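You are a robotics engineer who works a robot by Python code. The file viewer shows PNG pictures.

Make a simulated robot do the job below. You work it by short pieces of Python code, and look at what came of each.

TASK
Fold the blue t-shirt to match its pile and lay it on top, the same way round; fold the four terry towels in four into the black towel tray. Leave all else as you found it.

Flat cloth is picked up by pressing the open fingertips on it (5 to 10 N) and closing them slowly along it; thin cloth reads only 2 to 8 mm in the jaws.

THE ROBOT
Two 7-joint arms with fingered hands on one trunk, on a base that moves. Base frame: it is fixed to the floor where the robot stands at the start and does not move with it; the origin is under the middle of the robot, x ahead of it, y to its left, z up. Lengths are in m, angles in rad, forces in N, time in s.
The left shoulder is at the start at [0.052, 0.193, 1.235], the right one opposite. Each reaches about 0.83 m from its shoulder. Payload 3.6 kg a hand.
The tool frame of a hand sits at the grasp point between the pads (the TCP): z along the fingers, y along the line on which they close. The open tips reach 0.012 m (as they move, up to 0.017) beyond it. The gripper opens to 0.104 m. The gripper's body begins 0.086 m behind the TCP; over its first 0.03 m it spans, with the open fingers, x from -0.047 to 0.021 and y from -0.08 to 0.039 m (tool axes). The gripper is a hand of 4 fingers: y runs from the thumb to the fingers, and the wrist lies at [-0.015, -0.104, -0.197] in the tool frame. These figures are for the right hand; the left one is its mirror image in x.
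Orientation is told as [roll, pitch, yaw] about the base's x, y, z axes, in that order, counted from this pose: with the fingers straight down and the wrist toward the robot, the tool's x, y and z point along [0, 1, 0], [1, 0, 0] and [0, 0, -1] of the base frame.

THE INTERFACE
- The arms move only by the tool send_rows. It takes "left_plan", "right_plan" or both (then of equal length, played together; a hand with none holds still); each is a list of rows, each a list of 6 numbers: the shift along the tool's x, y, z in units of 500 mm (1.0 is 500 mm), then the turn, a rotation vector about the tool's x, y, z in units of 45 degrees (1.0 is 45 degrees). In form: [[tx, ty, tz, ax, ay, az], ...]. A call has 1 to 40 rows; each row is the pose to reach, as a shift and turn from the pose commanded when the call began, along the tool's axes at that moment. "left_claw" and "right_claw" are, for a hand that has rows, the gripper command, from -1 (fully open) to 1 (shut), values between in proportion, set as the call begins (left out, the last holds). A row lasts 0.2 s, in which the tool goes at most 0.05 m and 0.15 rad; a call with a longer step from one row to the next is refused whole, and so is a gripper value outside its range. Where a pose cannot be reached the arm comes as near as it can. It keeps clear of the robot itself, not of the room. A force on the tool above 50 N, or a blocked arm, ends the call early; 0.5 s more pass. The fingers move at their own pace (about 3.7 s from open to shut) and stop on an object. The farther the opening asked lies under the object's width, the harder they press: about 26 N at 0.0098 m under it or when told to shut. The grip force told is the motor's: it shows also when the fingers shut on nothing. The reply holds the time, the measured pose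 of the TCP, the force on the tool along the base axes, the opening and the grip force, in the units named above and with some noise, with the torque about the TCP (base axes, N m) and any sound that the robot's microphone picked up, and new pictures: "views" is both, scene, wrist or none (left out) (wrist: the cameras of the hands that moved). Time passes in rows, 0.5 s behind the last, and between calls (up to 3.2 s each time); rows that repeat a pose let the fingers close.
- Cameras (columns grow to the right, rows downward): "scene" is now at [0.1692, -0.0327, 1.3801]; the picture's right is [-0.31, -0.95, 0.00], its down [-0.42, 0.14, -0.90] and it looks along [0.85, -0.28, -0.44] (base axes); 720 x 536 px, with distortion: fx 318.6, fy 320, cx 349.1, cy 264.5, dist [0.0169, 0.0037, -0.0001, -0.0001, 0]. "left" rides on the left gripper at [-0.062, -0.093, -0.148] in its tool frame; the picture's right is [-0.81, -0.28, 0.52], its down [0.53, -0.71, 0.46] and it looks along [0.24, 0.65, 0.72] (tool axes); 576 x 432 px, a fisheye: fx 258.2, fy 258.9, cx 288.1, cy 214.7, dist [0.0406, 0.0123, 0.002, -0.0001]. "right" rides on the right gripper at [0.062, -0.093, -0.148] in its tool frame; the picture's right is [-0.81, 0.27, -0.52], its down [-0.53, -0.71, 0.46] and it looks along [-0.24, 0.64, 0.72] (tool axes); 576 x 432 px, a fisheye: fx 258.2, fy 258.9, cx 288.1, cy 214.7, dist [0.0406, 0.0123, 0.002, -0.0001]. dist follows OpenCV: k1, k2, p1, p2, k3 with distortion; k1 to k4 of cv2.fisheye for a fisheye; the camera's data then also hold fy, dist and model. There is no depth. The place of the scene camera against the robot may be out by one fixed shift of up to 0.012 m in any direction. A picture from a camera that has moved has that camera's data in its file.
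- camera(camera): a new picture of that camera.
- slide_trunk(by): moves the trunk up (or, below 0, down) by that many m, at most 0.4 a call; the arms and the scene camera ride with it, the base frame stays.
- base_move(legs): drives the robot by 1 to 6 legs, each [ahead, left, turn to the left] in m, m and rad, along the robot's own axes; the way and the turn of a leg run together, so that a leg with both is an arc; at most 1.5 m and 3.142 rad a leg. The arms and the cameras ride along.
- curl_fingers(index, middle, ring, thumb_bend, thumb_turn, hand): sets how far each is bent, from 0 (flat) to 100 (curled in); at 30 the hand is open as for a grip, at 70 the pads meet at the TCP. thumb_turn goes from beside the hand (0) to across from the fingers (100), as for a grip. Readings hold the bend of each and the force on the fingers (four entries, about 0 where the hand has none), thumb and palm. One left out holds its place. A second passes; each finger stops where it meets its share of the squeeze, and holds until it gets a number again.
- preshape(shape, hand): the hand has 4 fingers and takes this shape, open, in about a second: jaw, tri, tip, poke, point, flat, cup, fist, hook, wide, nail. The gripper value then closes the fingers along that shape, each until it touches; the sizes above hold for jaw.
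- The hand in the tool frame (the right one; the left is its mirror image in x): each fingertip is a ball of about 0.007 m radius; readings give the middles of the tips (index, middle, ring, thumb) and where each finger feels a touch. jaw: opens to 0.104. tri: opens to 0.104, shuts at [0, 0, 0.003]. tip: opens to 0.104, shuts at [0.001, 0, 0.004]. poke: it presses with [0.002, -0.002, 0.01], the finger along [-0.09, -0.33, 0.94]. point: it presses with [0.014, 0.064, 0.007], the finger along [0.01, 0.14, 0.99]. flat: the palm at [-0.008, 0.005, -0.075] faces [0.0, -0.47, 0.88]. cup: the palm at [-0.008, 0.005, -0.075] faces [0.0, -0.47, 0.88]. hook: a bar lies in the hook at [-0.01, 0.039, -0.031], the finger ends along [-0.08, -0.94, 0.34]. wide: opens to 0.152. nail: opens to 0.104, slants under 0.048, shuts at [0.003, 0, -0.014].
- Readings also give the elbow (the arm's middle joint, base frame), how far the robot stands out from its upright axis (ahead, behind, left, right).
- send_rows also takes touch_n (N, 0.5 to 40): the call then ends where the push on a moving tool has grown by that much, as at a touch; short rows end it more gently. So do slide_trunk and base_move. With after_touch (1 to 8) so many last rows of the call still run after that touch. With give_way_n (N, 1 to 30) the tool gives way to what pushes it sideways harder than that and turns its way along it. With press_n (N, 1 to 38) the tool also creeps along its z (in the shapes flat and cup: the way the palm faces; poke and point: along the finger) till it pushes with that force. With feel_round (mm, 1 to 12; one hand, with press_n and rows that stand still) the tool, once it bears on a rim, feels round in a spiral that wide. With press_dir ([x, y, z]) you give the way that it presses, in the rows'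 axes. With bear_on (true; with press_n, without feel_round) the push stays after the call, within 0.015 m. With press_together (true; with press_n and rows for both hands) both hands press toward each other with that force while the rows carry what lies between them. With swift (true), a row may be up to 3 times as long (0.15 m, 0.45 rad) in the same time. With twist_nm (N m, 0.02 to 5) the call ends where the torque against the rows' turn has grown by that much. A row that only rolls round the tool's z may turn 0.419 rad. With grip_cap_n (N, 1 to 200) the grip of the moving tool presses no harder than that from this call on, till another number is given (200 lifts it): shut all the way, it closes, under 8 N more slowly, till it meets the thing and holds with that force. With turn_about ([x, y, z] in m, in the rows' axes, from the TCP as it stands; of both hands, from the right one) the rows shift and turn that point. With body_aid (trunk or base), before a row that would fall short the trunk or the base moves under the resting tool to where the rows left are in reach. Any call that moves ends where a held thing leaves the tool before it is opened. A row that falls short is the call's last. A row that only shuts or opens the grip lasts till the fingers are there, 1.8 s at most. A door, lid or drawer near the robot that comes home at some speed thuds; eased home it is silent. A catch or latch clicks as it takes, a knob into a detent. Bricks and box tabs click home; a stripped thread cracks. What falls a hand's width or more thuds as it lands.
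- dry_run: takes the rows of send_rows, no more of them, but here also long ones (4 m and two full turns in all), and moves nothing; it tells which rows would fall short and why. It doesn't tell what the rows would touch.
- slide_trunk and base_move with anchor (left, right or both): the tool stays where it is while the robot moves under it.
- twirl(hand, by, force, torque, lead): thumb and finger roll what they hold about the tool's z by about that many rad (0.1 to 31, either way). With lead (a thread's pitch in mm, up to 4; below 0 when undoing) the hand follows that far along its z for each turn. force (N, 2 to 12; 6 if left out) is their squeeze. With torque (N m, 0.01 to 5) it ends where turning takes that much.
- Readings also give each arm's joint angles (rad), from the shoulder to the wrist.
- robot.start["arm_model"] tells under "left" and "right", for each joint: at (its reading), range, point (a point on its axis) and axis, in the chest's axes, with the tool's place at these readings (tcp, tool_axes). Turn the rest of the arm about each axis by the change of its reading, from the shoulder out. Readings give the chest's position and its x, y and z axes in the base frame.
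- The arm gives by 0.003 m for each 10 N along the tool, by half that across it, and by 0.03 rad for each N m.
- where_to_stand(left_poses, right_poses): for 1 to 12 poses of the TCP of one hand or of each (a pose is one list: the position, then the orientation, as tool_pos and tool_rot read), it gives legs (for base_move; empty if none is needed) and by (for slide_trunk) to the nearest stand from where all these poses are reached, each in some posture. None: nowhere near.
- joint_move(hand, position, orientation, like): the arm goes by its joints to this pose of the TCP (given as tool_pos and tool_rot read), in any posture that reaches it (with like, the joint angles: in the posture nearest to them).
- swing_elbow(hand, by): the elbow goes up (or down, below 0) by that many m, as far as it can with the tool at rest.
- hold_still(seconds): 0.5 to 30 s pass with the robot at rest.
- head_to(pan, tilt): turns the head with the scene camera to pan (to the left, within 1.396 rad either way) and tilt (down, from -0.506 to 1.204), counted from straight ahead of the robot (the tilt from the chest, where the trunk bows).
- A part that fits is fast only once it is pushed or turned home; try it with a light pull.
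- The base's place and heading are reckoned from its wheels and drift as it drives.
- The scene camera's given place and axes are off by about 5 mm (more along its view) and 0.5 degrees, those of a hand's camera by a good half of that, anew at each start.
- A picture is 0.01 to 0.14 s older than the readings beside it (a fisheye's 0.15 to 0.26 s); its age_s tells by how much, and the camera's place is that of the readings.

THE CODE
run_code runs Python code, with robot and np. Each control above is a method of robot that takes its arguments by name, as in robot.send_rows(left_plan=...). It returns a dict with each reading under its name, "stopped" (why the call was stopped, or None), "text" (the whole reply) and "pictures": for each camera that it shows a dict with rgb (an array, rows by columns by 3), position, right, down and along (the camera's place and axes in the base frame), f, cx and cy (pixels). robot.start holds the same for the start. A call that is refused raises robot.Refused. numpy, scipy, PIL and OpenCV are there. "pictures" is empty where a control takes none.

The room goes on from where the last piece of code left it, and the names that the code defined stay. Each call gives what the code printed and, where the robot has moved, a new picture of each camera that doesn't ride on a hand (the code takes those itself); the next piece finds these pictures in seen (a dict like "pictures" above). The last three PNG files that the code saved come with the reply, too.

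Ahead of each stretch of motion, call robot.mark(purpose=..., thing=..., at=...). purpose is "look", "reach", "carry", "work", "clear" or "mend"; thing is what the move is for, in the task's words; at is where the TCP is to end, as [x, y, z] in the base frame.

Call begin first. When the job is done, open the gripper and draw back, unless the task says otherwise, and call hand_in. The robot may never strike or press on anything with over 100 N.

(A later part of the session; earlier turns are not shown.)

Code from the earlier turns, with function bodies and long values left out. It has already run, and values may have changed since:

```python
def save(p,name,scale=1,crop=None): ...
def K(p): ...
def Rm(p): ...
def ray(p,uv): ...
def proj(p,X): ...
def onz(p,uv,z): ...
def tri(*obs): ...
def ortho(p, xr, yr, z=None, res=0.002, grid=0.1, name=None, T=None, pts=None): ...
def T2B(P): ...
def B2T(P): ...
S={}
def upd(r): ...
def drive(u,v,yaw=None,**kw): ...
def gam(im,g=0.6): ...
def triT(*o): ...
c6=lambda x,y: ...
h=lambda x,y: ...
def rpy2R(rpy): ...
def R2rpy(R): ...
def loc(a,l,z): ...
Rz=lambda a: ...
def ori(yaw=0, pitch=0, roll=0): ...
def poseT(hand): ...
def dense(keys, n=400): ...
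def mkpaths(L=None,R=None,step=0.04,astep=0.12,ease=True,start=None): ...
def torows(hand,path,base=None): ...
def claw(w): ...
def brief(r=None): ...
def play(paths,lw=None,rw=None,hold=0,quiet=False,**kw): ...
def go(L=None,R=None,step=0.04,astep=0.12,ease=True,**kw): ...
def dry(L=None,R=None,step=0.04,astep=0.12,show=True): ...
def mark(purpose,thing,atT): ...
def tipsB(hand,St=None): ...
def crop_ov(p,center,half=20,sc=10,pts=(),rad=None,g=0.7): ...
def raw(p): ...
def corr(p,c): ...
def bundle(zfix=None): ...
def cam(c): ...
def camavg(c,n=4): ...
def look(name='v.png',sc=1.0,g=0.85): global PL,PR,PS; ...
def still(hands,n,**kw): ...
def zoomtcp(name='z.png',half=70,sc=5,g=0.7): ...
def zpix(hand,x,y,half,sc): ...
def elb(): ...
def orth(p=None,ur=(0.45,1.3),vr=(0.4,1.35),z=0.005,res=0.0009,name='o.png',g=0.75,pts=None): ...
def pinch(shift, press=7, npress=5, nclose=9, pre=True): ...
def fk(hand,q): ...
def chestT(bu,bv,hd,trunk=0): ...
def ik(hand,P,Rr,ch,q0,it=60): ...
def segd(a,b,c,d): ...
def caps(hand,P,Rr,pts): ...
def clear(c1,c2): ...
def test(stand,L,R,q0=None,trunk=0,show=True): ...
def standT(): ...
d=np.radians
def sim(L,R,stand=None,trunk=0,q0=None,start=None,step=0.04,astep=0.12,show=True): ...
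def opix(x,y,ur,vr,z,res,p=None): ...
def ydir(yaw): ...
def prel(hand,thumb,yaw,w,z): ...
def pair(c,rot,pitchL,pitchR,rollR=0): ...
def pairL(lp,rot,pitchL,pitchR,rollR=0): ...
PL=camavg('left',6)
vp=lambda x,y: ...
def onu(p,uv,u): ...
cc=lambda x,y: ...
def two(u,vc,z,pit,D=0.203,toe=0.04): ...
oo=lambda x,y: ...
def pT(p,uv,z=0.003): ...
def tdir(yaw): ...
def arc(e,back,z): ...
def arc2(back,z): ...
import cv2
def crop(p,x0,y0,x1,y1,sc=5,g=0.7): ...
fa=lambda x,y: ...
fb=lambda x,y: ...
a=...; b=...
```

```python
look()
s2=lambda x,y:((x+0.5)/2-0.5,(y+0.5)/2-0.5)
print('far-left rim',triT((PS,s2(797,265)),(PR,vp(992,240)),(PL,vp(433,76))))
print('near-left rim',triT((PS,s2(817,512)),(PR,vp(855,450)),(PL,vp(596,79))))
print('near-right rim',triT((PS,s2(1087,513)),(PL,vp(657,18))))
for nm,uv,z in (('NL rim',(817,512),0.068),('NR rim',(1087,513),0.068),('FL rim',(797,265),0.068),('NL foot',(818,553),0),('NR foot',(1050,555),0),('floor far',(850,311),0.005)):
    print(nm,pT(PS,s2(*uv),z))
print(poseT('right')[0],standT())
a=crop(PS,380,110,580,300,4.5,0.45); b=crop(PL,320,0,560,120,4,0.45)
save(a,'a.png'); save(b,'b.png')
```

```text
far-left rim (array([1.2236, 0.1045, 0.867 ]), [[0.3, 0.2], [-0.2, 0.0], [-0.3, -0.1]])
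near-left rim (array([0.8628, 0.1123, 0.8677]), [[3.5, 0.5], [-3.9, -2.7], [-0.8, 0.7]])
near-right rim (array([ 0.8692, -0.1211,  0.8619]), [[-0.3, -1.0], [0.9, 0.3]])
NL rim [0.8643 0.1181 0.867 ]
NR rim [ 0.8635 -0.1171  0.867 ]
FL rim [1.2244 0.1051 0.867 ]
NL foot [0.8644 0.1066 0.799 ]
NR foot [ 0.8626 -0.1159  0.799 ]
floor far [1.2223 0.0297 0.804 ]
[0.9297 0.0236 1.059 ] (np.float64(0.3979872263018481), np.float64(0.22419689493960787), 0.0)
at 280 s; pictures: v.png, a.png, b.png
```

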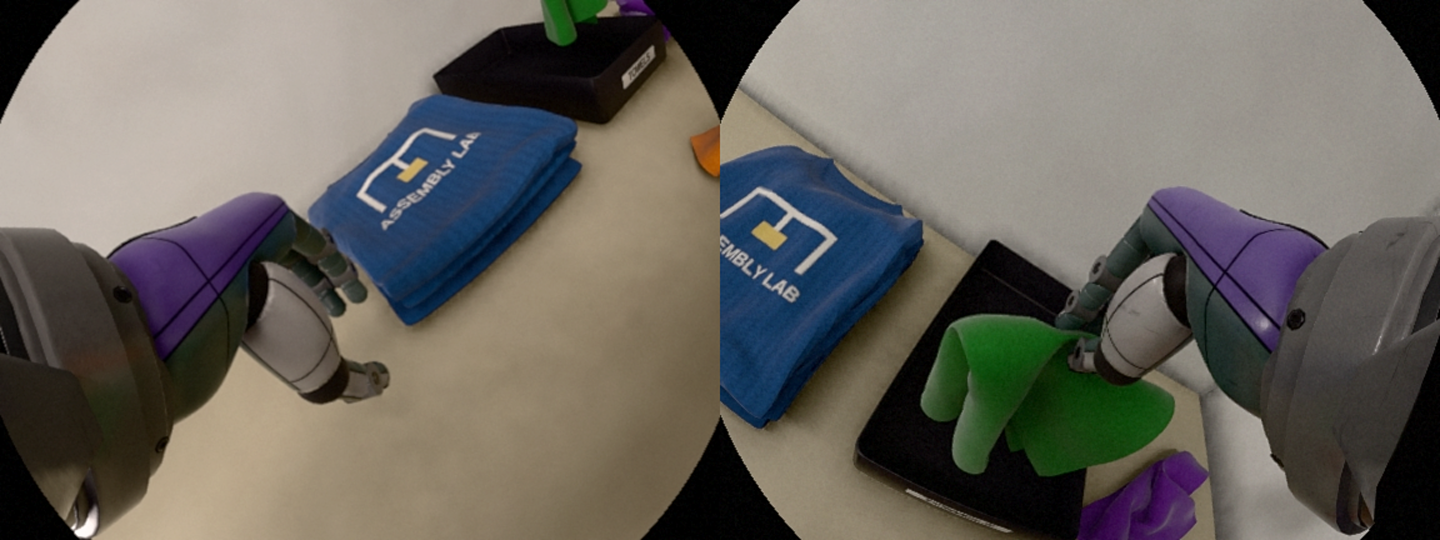

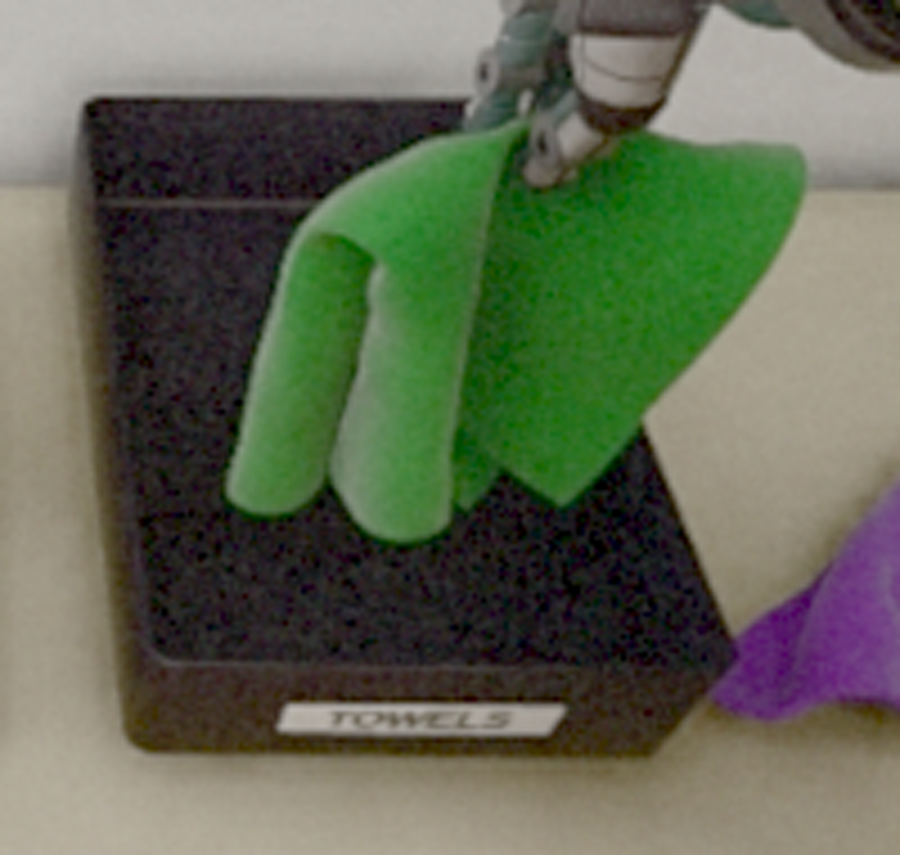

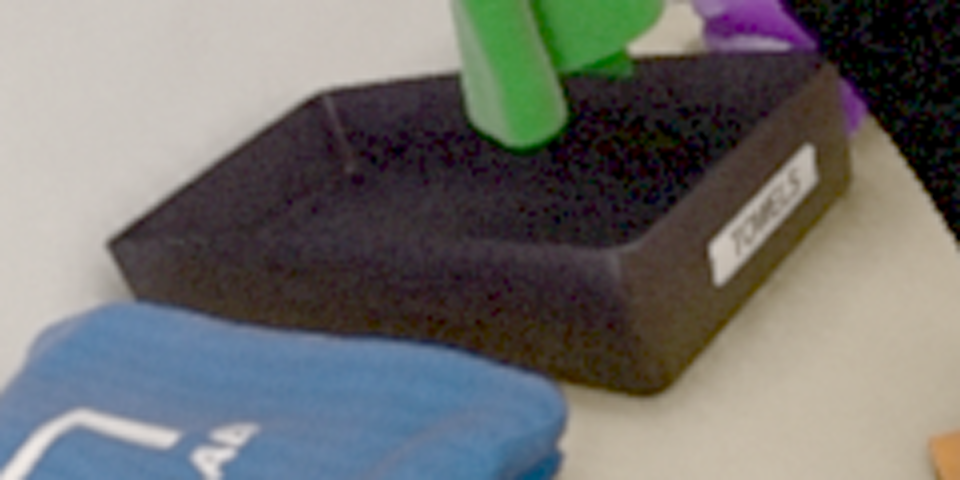

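```python
Rk=[((0.985,0.016,1.00),ori(0,-0.3)),((1.03,0.013,0.95),ori(0,-0.3)),((1.08,0.013,0.90),ori(0,-0.3)),((1.13,0.013,0.86),ori(0,-0.3)),((1.172,0.013,0.838),ori(0,-0.3))]
t=dry(None,Rk); sim(None,Rk); sim(None,Rk,trunk=-0.06)
print(S['trunk travel left (down, up)'],S['chest position'],S['chest axes'])
```

```text
10 rows: right hand would fall short: row 10 (row 10: the arm is stretched; short by 0.01 m and 0.0 rad; the last pose is in reach with the trunk moved by -0.1 m; with body_aid the robot looks for a place from which the rows are in reach)
sim: max err [0.0002 0.0057] min clear 0.265 min elbow z [1.2342 1.0334] q end [ 0.9  1.6 -1.2  2.5  0.1 -0.6  1.3] [ 1.5  0.1 -0.9  0.2  0.8 -0.3  0.1]
sim: max err [0.0243 0.0001] min clear 0.265 min elbow z [1.226  0.9854] q end [ 0.3  2.1 -0.5  2.5 -0.1 -0.4  1.9] [ 1.4  0.3 -0.7  0.8  0.4 -0.7  0.3]
[-0.462, 0.074] [0.3556, 0.3308, 1.2419] [[0.8949, 0.2518, -0.3686], [-0.2707, 0.9627, 0.0004], [0.3549, 0.0994, 0.9296]]
at 280 s; pictures: scene
```

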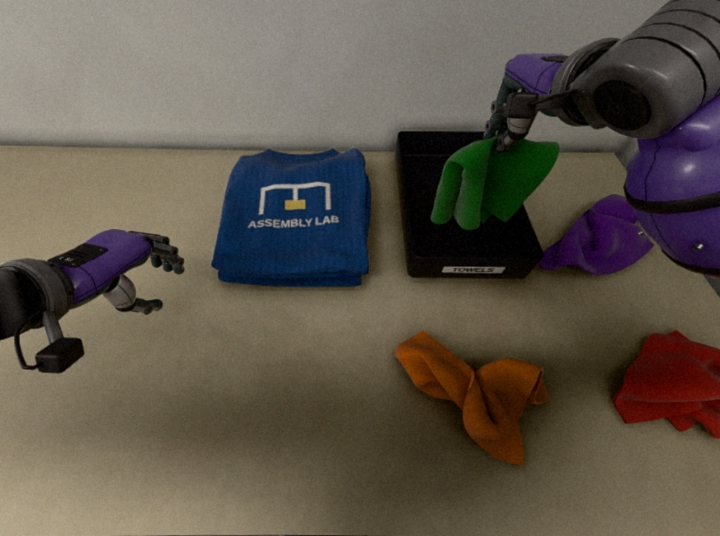

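```python
mark('carry','folded green towel',(1.172,0.013,0.838))
go([((0.82,0.44,1.04),ori(d(-15),-0.3))],[((0.985,0.016,1.055),ori(0,-0.3))],step=0.04,quiet=True)
r=upd(robot.slide_trunk(by=-0.05)); brief(r)
Rk=[((1.025,0.013,0.955),ori(0,-0.3)),((1.075,0.013,0.905),ori(0,-0.3)),((1.115,0.013,0.872),ori(0,-0.3))]
t=dry(None,Rk+[((1.172,0.013,0.838),ori(0,-0.3))])
if 'every row' in t:
    go(None,Rk,step=0.022)
look()
```

```text
stopped: None | t 282.5 | []
  left T [0.7957 0.4579 0.9136] rpy [-0.03 -0.18 -0.26] F [0.0, -0.6, 0.2] w 0.0414 g 0.2 ff [0.0, 0.1, 0.1, 0.0, 0.0, 0.0]
  right T [0.9774 0.0168 1.0069] rpy [ 0.  -0.3 -0. ] F [0.3, 0.1, -0.8] w 0.0 g 25.7 ff [0.0, 0.0, 0.1, 0.1, 0.1, 0.1]
8 rows: every row is in reach
stopped: None | t 285.4 | []
  left T [0.7956 0.4577 0.9131] rpy [-0.03 -0.18 -0.26] F [-0.1, -0.4, 0.3] w 0.0414 g 0.0 ff [0.0, 0.0, 0.0, 0.0, 0.0, 0.0]
  right T [1.1151 0.0135 0.8716] rpy [ 0.   -0.3   0.01] F [0.5, -0.2, -0.3] w 0.0 g 25.9 ff [0.0, 0.0, 0.0, 0.0, 0.1, 0.0]
at 285 s; pictures: scene, v.png
```

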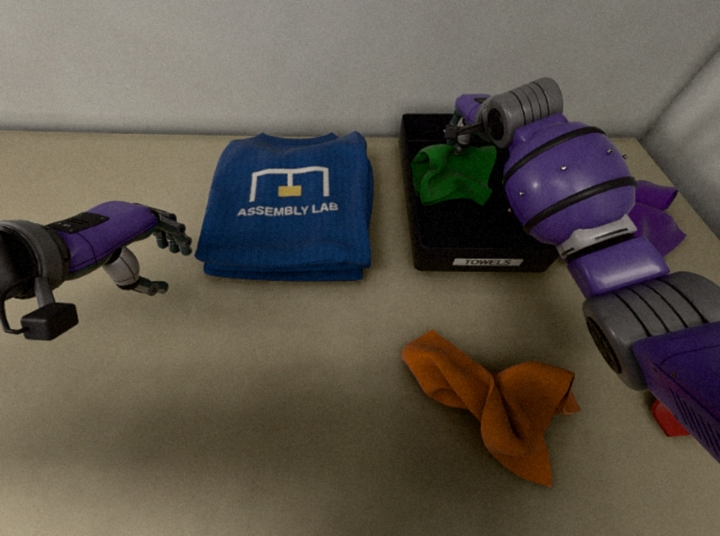

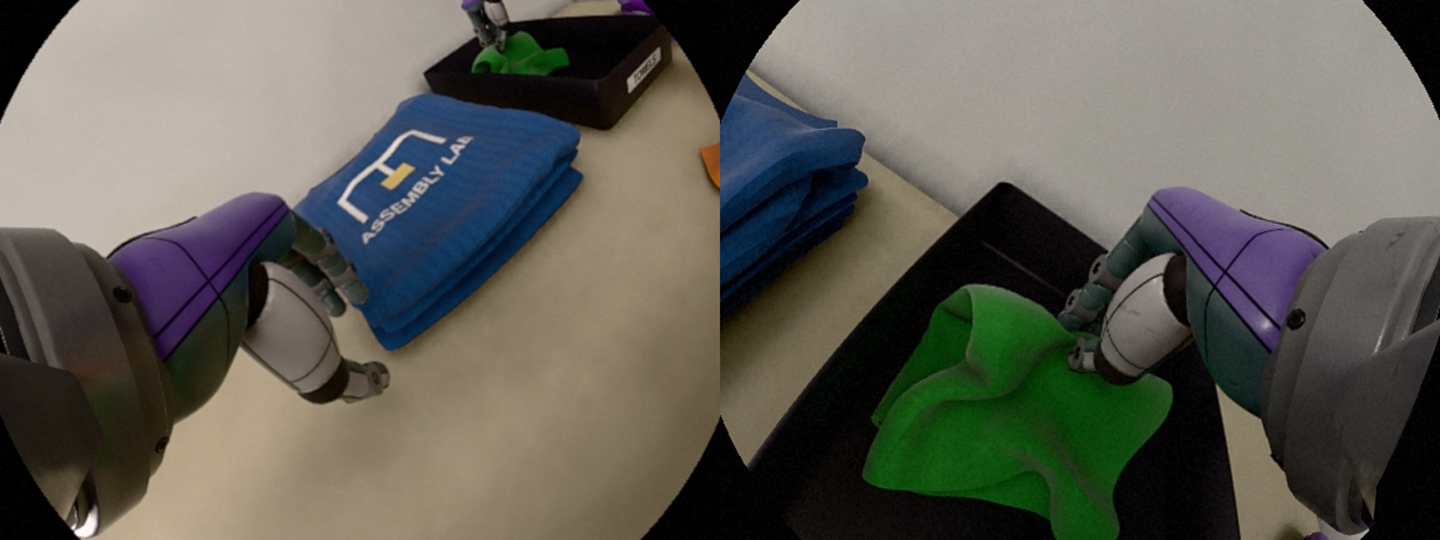

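```python
a=crop(PS,395,110,525,230,6,0.6); b=crop(PR,90,200,390,432,3.1,0.6)
save(np.hstack([a[:719],b[:719]]),'z.png',1)
orth(PR,(0.85,1.25),(-0.15,0.15),z=0.015,res=0.0005,name='o.png',g=0.6)
print(S['left_joint angles'],S['left_elbow'],S['right_joint angles'])
```

```text
[1.065, 1.574, -1.012, 2.51, 0.494, -0.771, 1.117] [0.276, 0.833, 1.169] [1.196, 0.37, -0.44, 1.288, 0.286, -0.934, 0.351]
at 285 s; pictures: z.png, o.png
```

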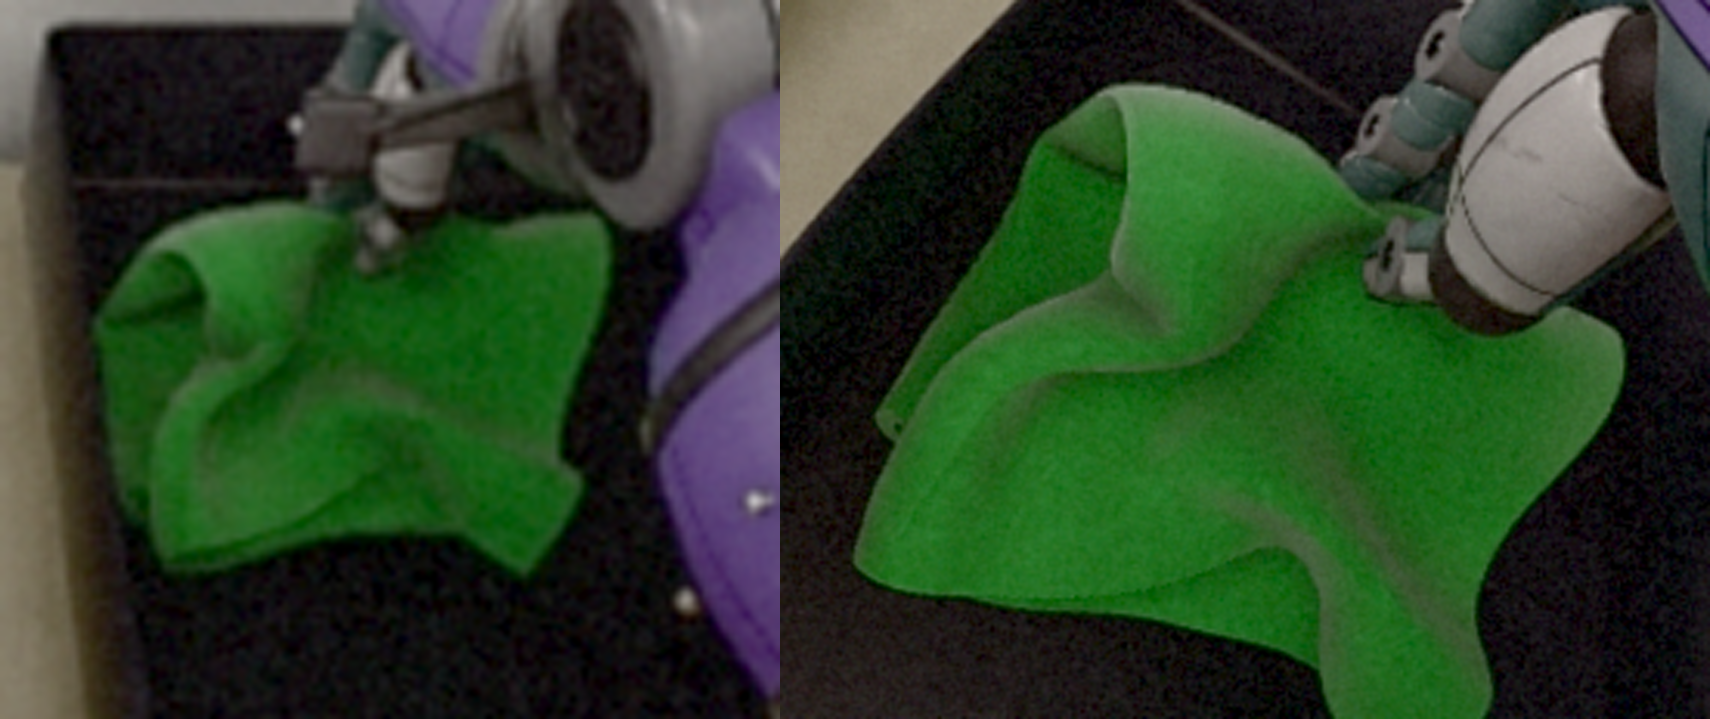

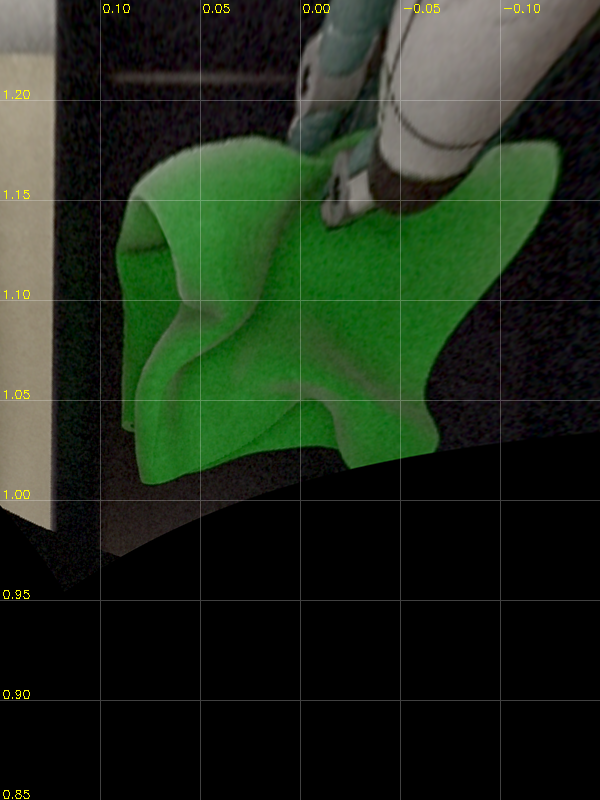

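```python
Rk=[((1.15,0.011,0.850),ori(0,-0.25)),((1.176,0.010,0.832),ori(0,-0.18))]
t=dry(None,Rk)
if 'every row' in t:
    go(None,Rk,step=0.016)
look()
a=crop(PS,395,100,525,220,6,0.6); b=crop(PR,90,200,390,432,3.1,0.6)
save(np.hstack([a[:719],b[:719]]),'z.png',1)
```

```text
3 rows: every row is in reach
stopped: None | t 287.0 | []
  left T [0.7953 0.458  0.9131] rpy [-0.03 -0.18 -0.26] F [-0.2, -0.4, 0.2] w 0.0414 g 0.1 ff [0.1, 0.1, 0.0, 0.1, 0.0, 0.0]
  right T [1.1758 0.0099 0.8331] rpy [-0.   -0.18  0.  ] F [-0.4, -0.1, 2.1] w 0.0 g 25.5 ff [0.0, 0.1, 0.0, 0.0, 0.0, 0.0]
at 287 s; pictures: scene, v.png, z.png
```

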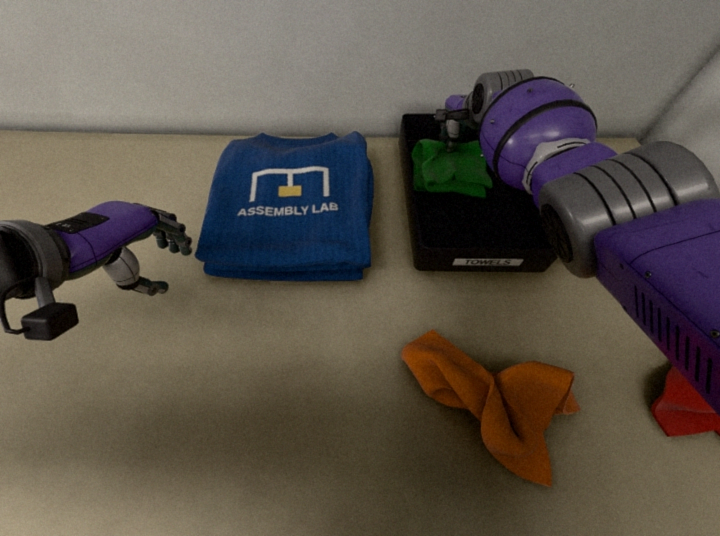

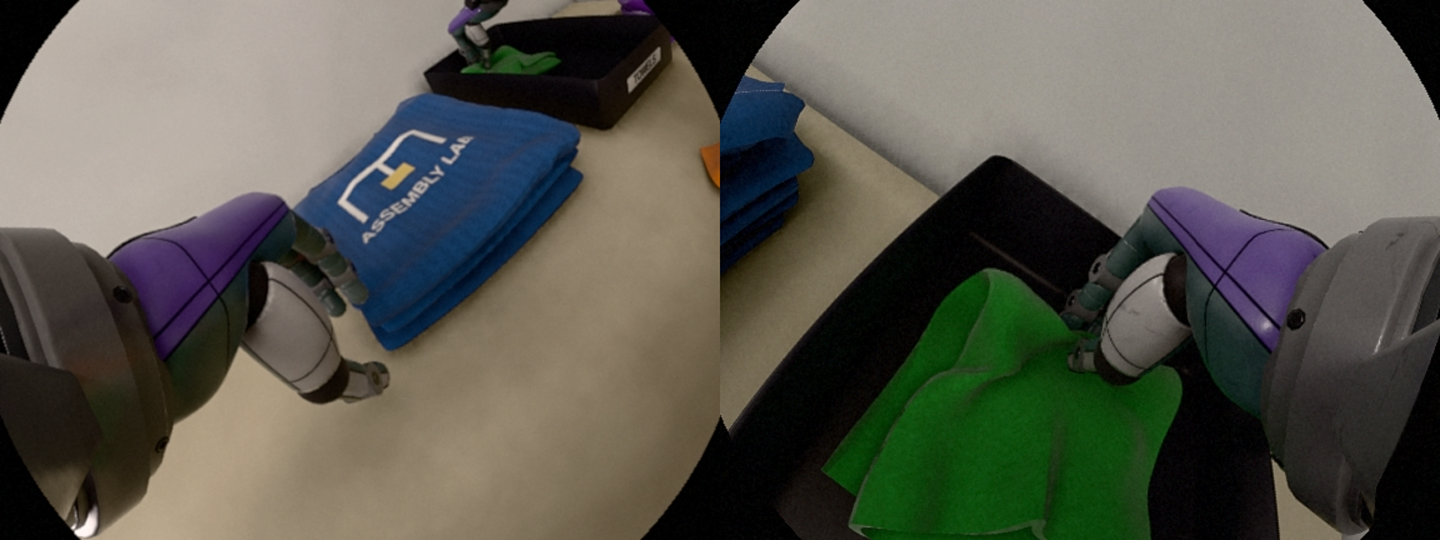

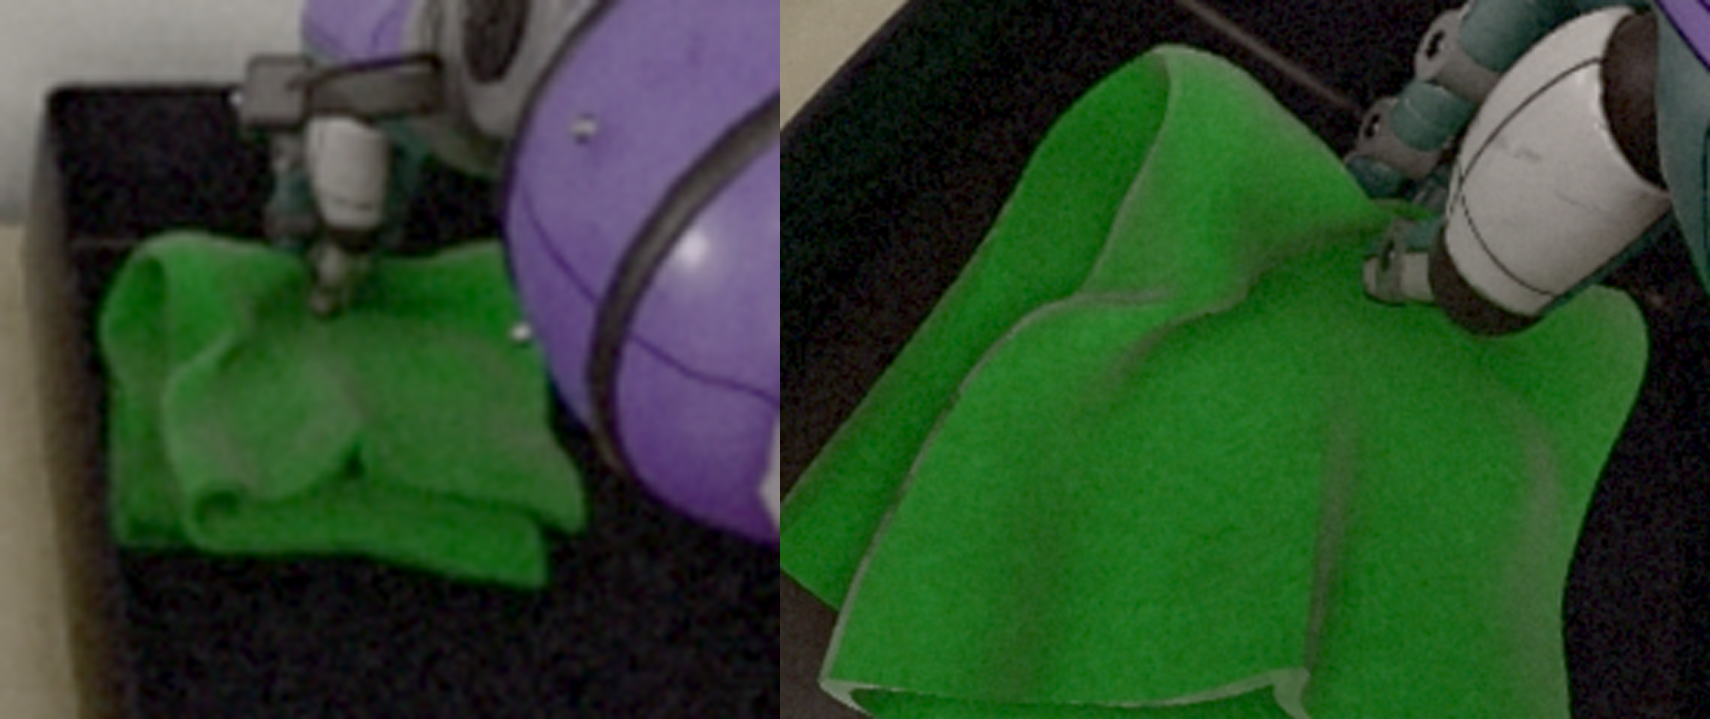

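```python
mark('clear','folded green towel',(1.10,0.0,0.96))
P,Rr=poseT('right')
go(None,[(P+[0,0,0.006],Rr)],rw=0.034,hold=4,quiet=True)
go(None,[(P+[0.002,0,0.05],ori(0,-0.2)),((1.13,0.0,0.97),ori(0,-0.2))],step=0.03)
look()
a=crop(PS,395,100,525,220,6,0.6)
save(a,'z.png',1)
orth(PR,(0.85,1.25),(-0.15,0.15),z=0.015,res=0.0005,name='o.png',g=0.6)
```

```text
stopped: None | t 290.3 | []
  left T [0.7956 0.4581 0.9131] rpy [-0.03 -0.18 -0.26] F [-0.3, -0.4, 0.4] w 0.0414 g 0.0 ff [0.0, 0.0, 0.0, 0.1, 0.0, 0.0]
  right T [1.1301 0.0008 0.9696] rpy [-0.  -0.2 -0. ] F [0.3, 0.2, -0.4] w 0.0331 g 0.2 ff [0.1, 0.0, 0.0, 0.0, 0.1, 0.0]
at 290 s; pictures: scene, v.png, z.png, o.png
```

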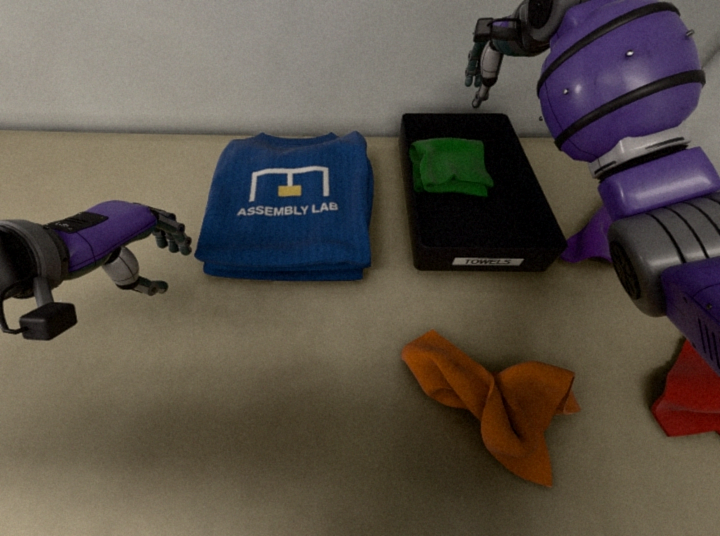

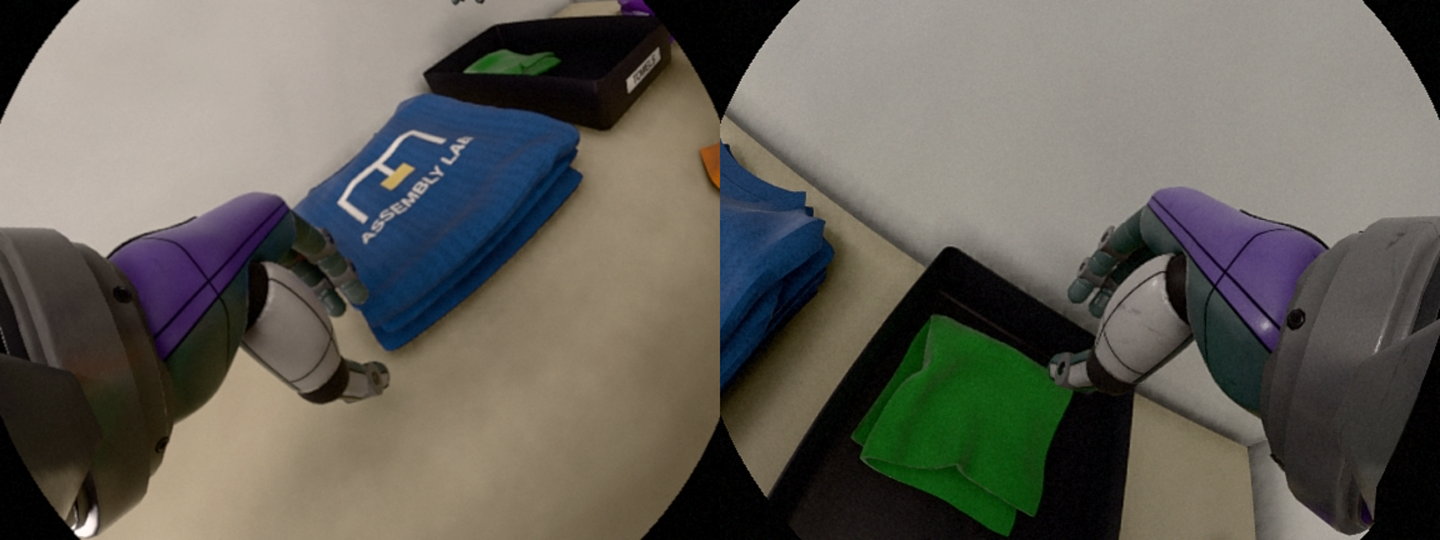

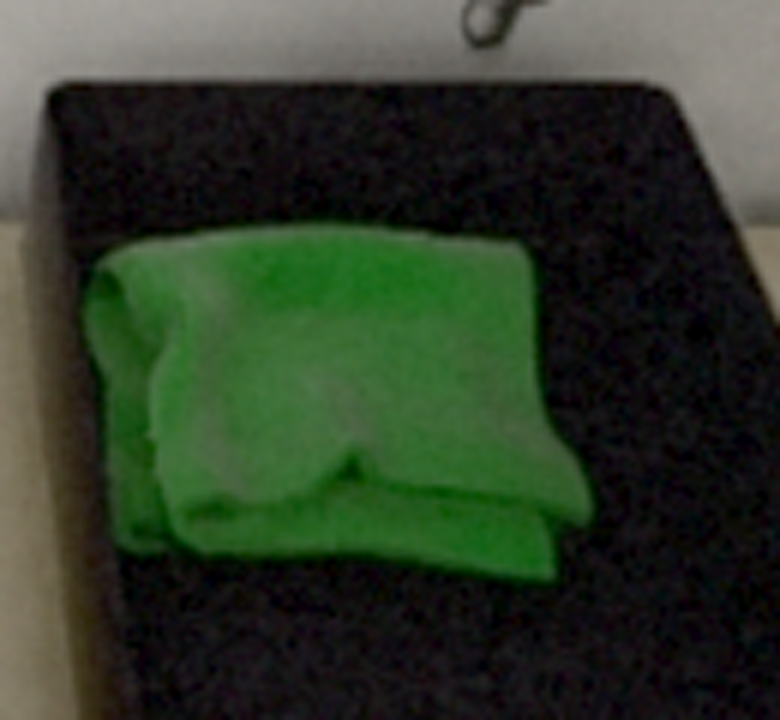

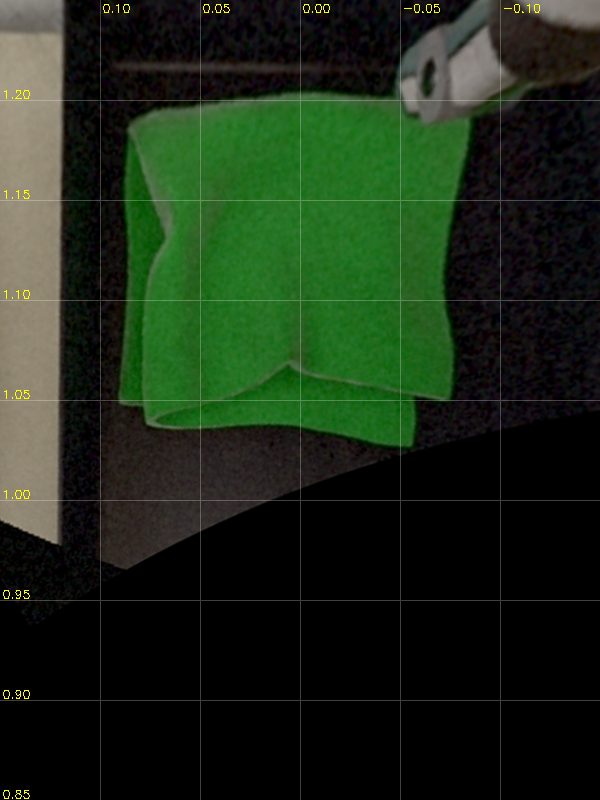

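```python
PS=camavg('scene',6)
a=crop(PS,390,315,600,500,6,0.6)
save(a,'z.png',1)
orth(PS,(0.5,0.85),(-0.2,0.22),z=0.015,res=0.0004,name='o.png',g=0.6)
save(np.hstack([crop(PR,0,80,140,330,3,0.6),crop(PL,200,50,500,300,3,0.6)]),'a.png')
```

```text
at 290 s; pictures: z.png, o.png, a.png
```

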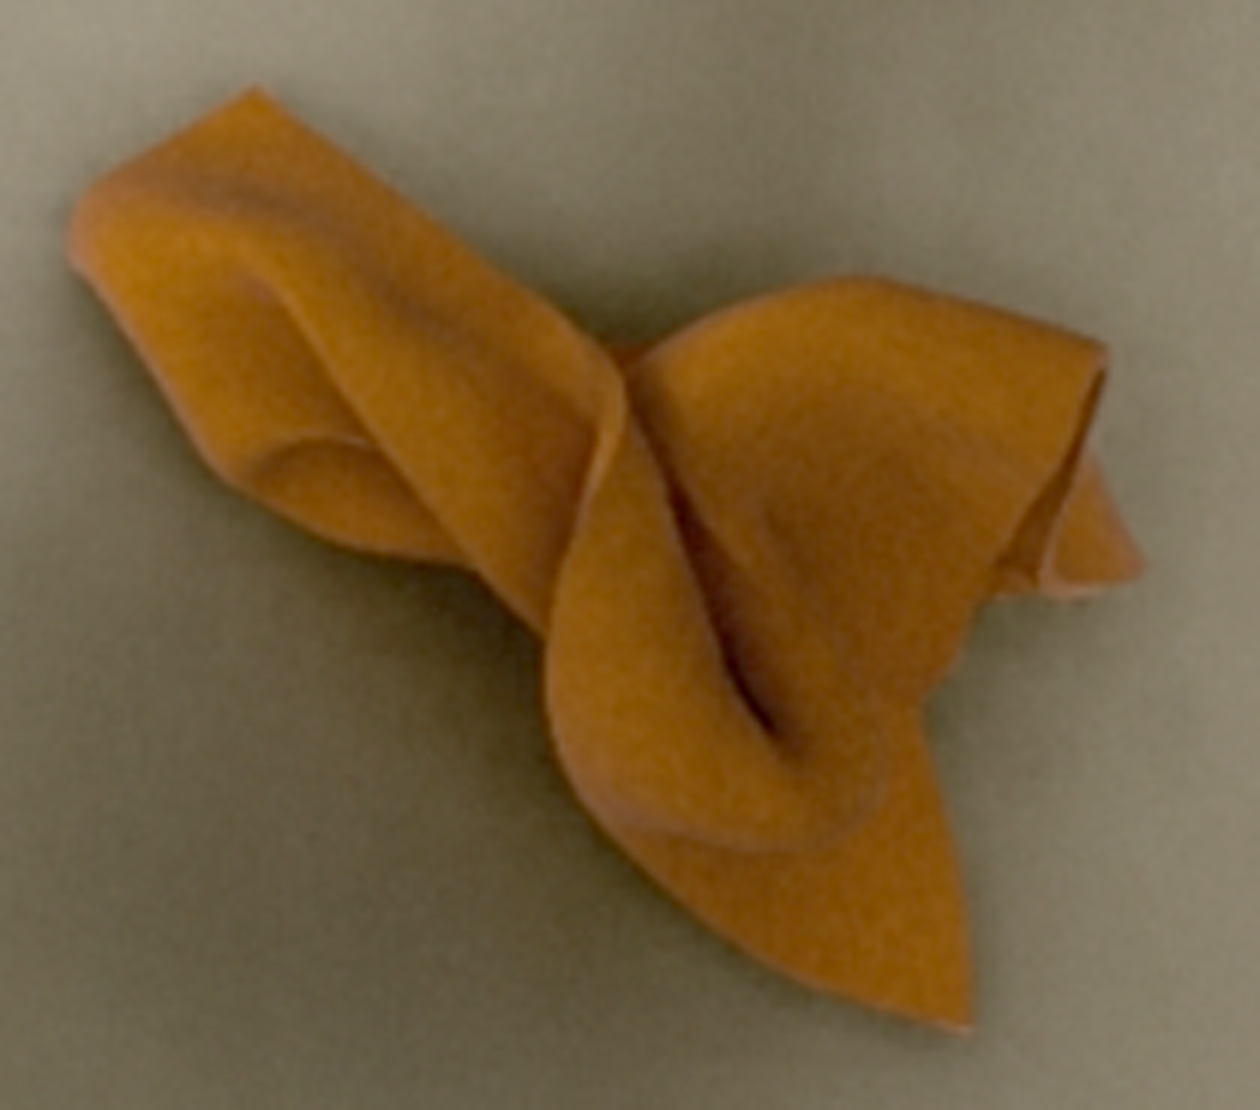

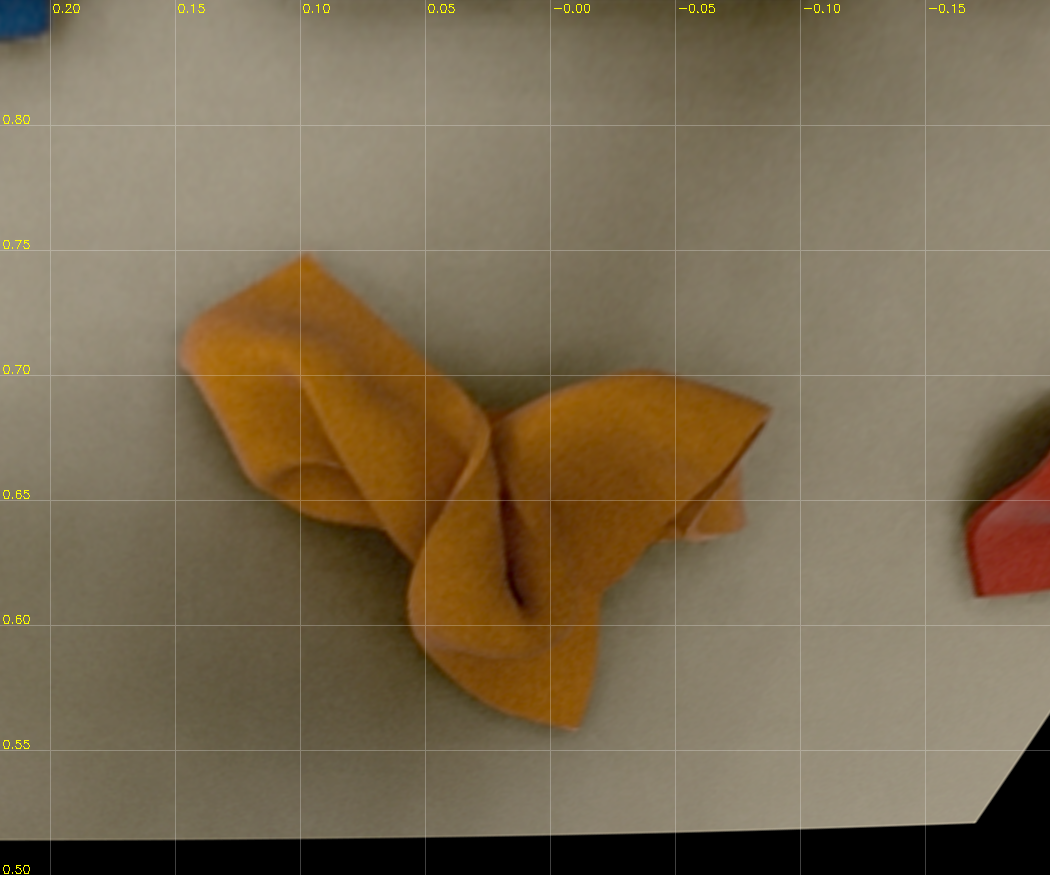

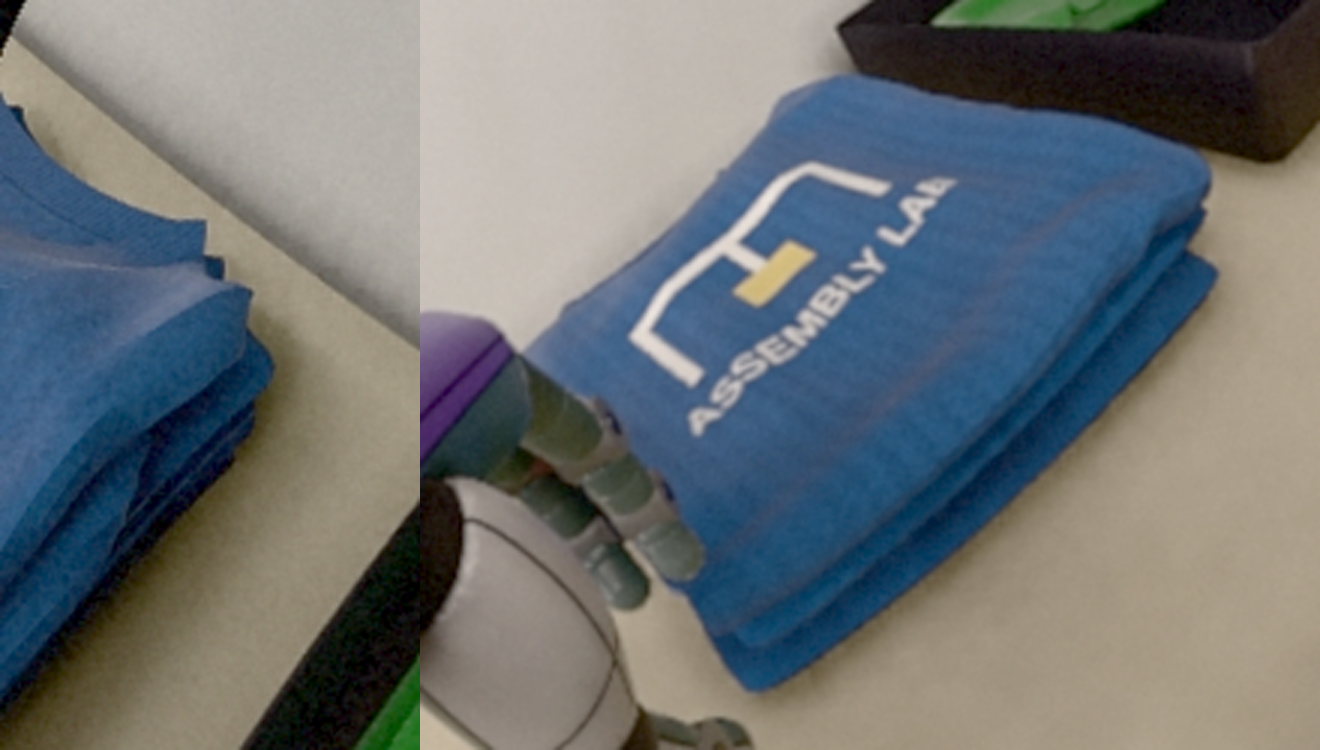

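```python
A=np.array([0.725,0.098,0.82]); Bc=np.array([0.59,0.0,0.82])
for st in ((0.245,0.10,0),(0.23,0.10,0),(0.26,0.12,0),(0.26,0.06,0)):
    for tr in (0,-0.05):
        print('tr',tr,end=' ');o=test(st,(A,ori(d(-15),-0.025)),(Bc,ori(d(15),-0.025)),None,tr)
        print('     tray',end=' ');test(st,(np.array([0.65,0.35,0.93]),ori(d(-15),-0.2)),(np.array([1.015,0.01,0.835]),ori(0,-0.2)),None,tr)
print(S['stands out'])
```

```text
tr 0 [0.24 0.1  0.  ] err 0.000 0.000 clear 0.041 qL [ 1.1  0.4 -1.2  1.8  0.2 -1.2  1. ] qR [ 0.3  0.6 -0.7  2.3  0.  -1.3  0.6] elb z 1.02 0.97
     tray [0.24 0.1  0.  ] err 0.000 0.023 clear 0.265 qL [ 1.   1.5 -1.1  2.4  0.3 -0.7  1.2] qR [ 1.5 -0.1 -1.1  0.2  0.5 -0.4  0.6] elb z 1.21 1.10
tr -0.05 [0.24 0.1  0.  ] err 0.000 0.000 clear 0.041 qL [ 1.2  0.5 -1.2  1.9  0.3 -1.4  1. ] qR [ 0.4  0.6 -0.6  2.5  0.1 -1.5  0.7] elb z 0.98 0.92
     tray [0.24 0.1  0.  ] err 0.001 0.000 clear 0.264 qL [ 1.1  1.6 -1.   2.5  0.5 -0.7  1.1] qR [ 1.5 -0.  -0.6  0.5  0.2 -0.7  0.5] elb z 1.19 1.05
tr 0 [0.23 0.1  0.  ] err 0.000 0.000 clear 0.041 qL [ 1.1  0.4 -1.2  1.8  0.3 -1.2  1. ] qR [ 0.3  0.6 -0.6  2.3  0.1 -1.3  0.6] elb z 1.02 0.97
     tray [0.23 0.1  0.  ] err 0.000 0.037 clear 0.265 qL [ 1.   1.5 -1.1  2.3  0.4 -0.7  1.1] qR [ 1.5 -0.1 -1.2  0.1  0.6 -0.4  0.6] elb z 1.20 1.10
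tr -0.05 [0.23 0.1  0.  ] err 0.000 0.000 clear 0.041 qL [ 1.2  0.5 -1.2  1.9  0.3 -1.4  1. ] qR [ 0.4  0.6 -0.6  2.4  0.1 -1.5  0.6] elb z 0.98 0.92
     tray [0.23 0.1  0.  ] err 0.000 0.009 clear 0.263 qL [ 1.1  1.6 -1.   2.5  0.6 -0.8  1. ] qR [ 1.7 -0.1 -0.9  0.1  0.6 -0.5  0.4] elb z 1.17 1.08
tr 0 [0.26 0.12 0.  ] err 0.000 0.000 clear 0.041 qL [ 1.1  0.4 -1.3  1.8  0.2 -1.3  1. ] qR [ 0.2  0.7 -0.6  2.4  0.  -1.2  0.6] elb z 1.01 0.98
     tray [0.26 0.12 0.  ] err 0.000 0.002 clear 0.263 qL [ 0.9  1.5 -1.1  2.5  0.2 -0.8  1.2] qR [ 1.5 -0.1 -0.6  0.2  0.2 -0.4  0.4] elb z 1.20 1.12
tr -0.05 [0.26 0.12 0.  ] err 0.000 0.011 clear 0.041 qL [ 1.2  0.4 -1.2  2.   0.3 -1.4  1. ] qR [ 0.3  0.7 -0.6  2.5  0.1 -1.4  0.6] elb z 0.97 0.93
     tray [0.26 0.12 0.  ] err 0.019 0.000 clear 0.265 qL [ 1.   1.6 -0.9  2.5  0.5 -0.8  1.1] qR [ 1.4  0.1 -0.6  0.8  0.2 -0.8  0.5] elb z 1.17 1.02
tr 0 [0.26 0.06 0.  ] err 0.000 0.000 clear 0.041 qL [ 1.   0.6 -1.2  1.9  0.3 -1.2  1. ] qR [ 0.3  0.5 -0.8  2.3 -0.1 -1.4  0.7] elb z 1.02 0.96
     tray [0.26 0.06 0.  ] err 0.000 0.013 clear 0.252 qL [ 0.9  1.7 -1.2  2.4  0.2 -0.5  1.2] qR [ 1.4 -0.1 -0.9  0.4  0.2 -0.6  0.7] elb z 1.24 1.13
tr -0.05 [0.26 0.06 0.  ] err 0.000 0.000 clear 0.041 qL [ 1.1  0.6 -1.2  2.1  0.3 -1.4  1. ] qR [ 0.5  0.5 -0.8  2.5 -0.  -1.6  0.7] elb z 0.98 0.90
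     tray [0.26 0.06 0.  ] err 0.000 0.000 clear 0.263 qL [ 1.   1.8 -1.1  2.5  0.5 -0.5  1.1] qR [ 1.5 -0.  -0.6  0.6  0.1 -0.8  0.6] elb z 1.23 1.04
[0.79, 0.26, 0.57, 0.37]
at 290 s; pictures: none, as the robot has not moved
```

```python
mark('reach','orange towel',(0.59,0.0,0.90))
r=upd(robot.slide_trunk(by=0.05))
r=drive(0.232,0.115)
brief()
Lk=[((0.715,0.115,0.915),ori(d(-20),-0.025))]
Rk=[((0.78,-0.08,0.98),ori(d(8),-0.12)),((0.585,-0.01,0.905),ori(d(15),-0.025))]
t=dry(Lk,Rk); sim(Lk,Rk)
PS=camavg('scene',4); save(gam(PS['rgb'],0.7),'s.png',2)
```

```text
leg [-0.166 -0.109  0.   ] stopped None now T [0.2376 0.1134] 0.273
  left T [0.6342 0.3497 0.9628] rpy [-0.03 -0.18 -0.26] F [0.0, -0.3, 0.0] w 0.0414 g 0.0 ff [0.0, 0.0, 0.1, 0.1, 0.0, 0.0]
  right T [ 0.9679 -0.1079  1.019 ] rpy [-0.  -0.2 -0. ] F [0.3, 0.2, -0.2] w 0.0331 g 0.0 ff [0.0, 0.0, 0.0, 0.0, 0.0, 0.0]
12 rows: right hand would fall short: row 12 (row 12: joint 4 at its end (1 is at the shoulder); short by 0.009 m and 0.0 rad; the last pose is in reach with the trunk moved by 0.05 m; with body_aid the robot looks for a place from which the rows are in reach)
sim: max err [0.0002 0.0129] min clear 0.072 min elbow z [1.021  0.9392] q end [ 1.1  0.4 -1.   2.   0.4 -1.5  0.8] [ 0.3  0.4 -0.3  2.5  0.2 -1.6  0.3]
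at 294 s; pictures: scene, s.png
```

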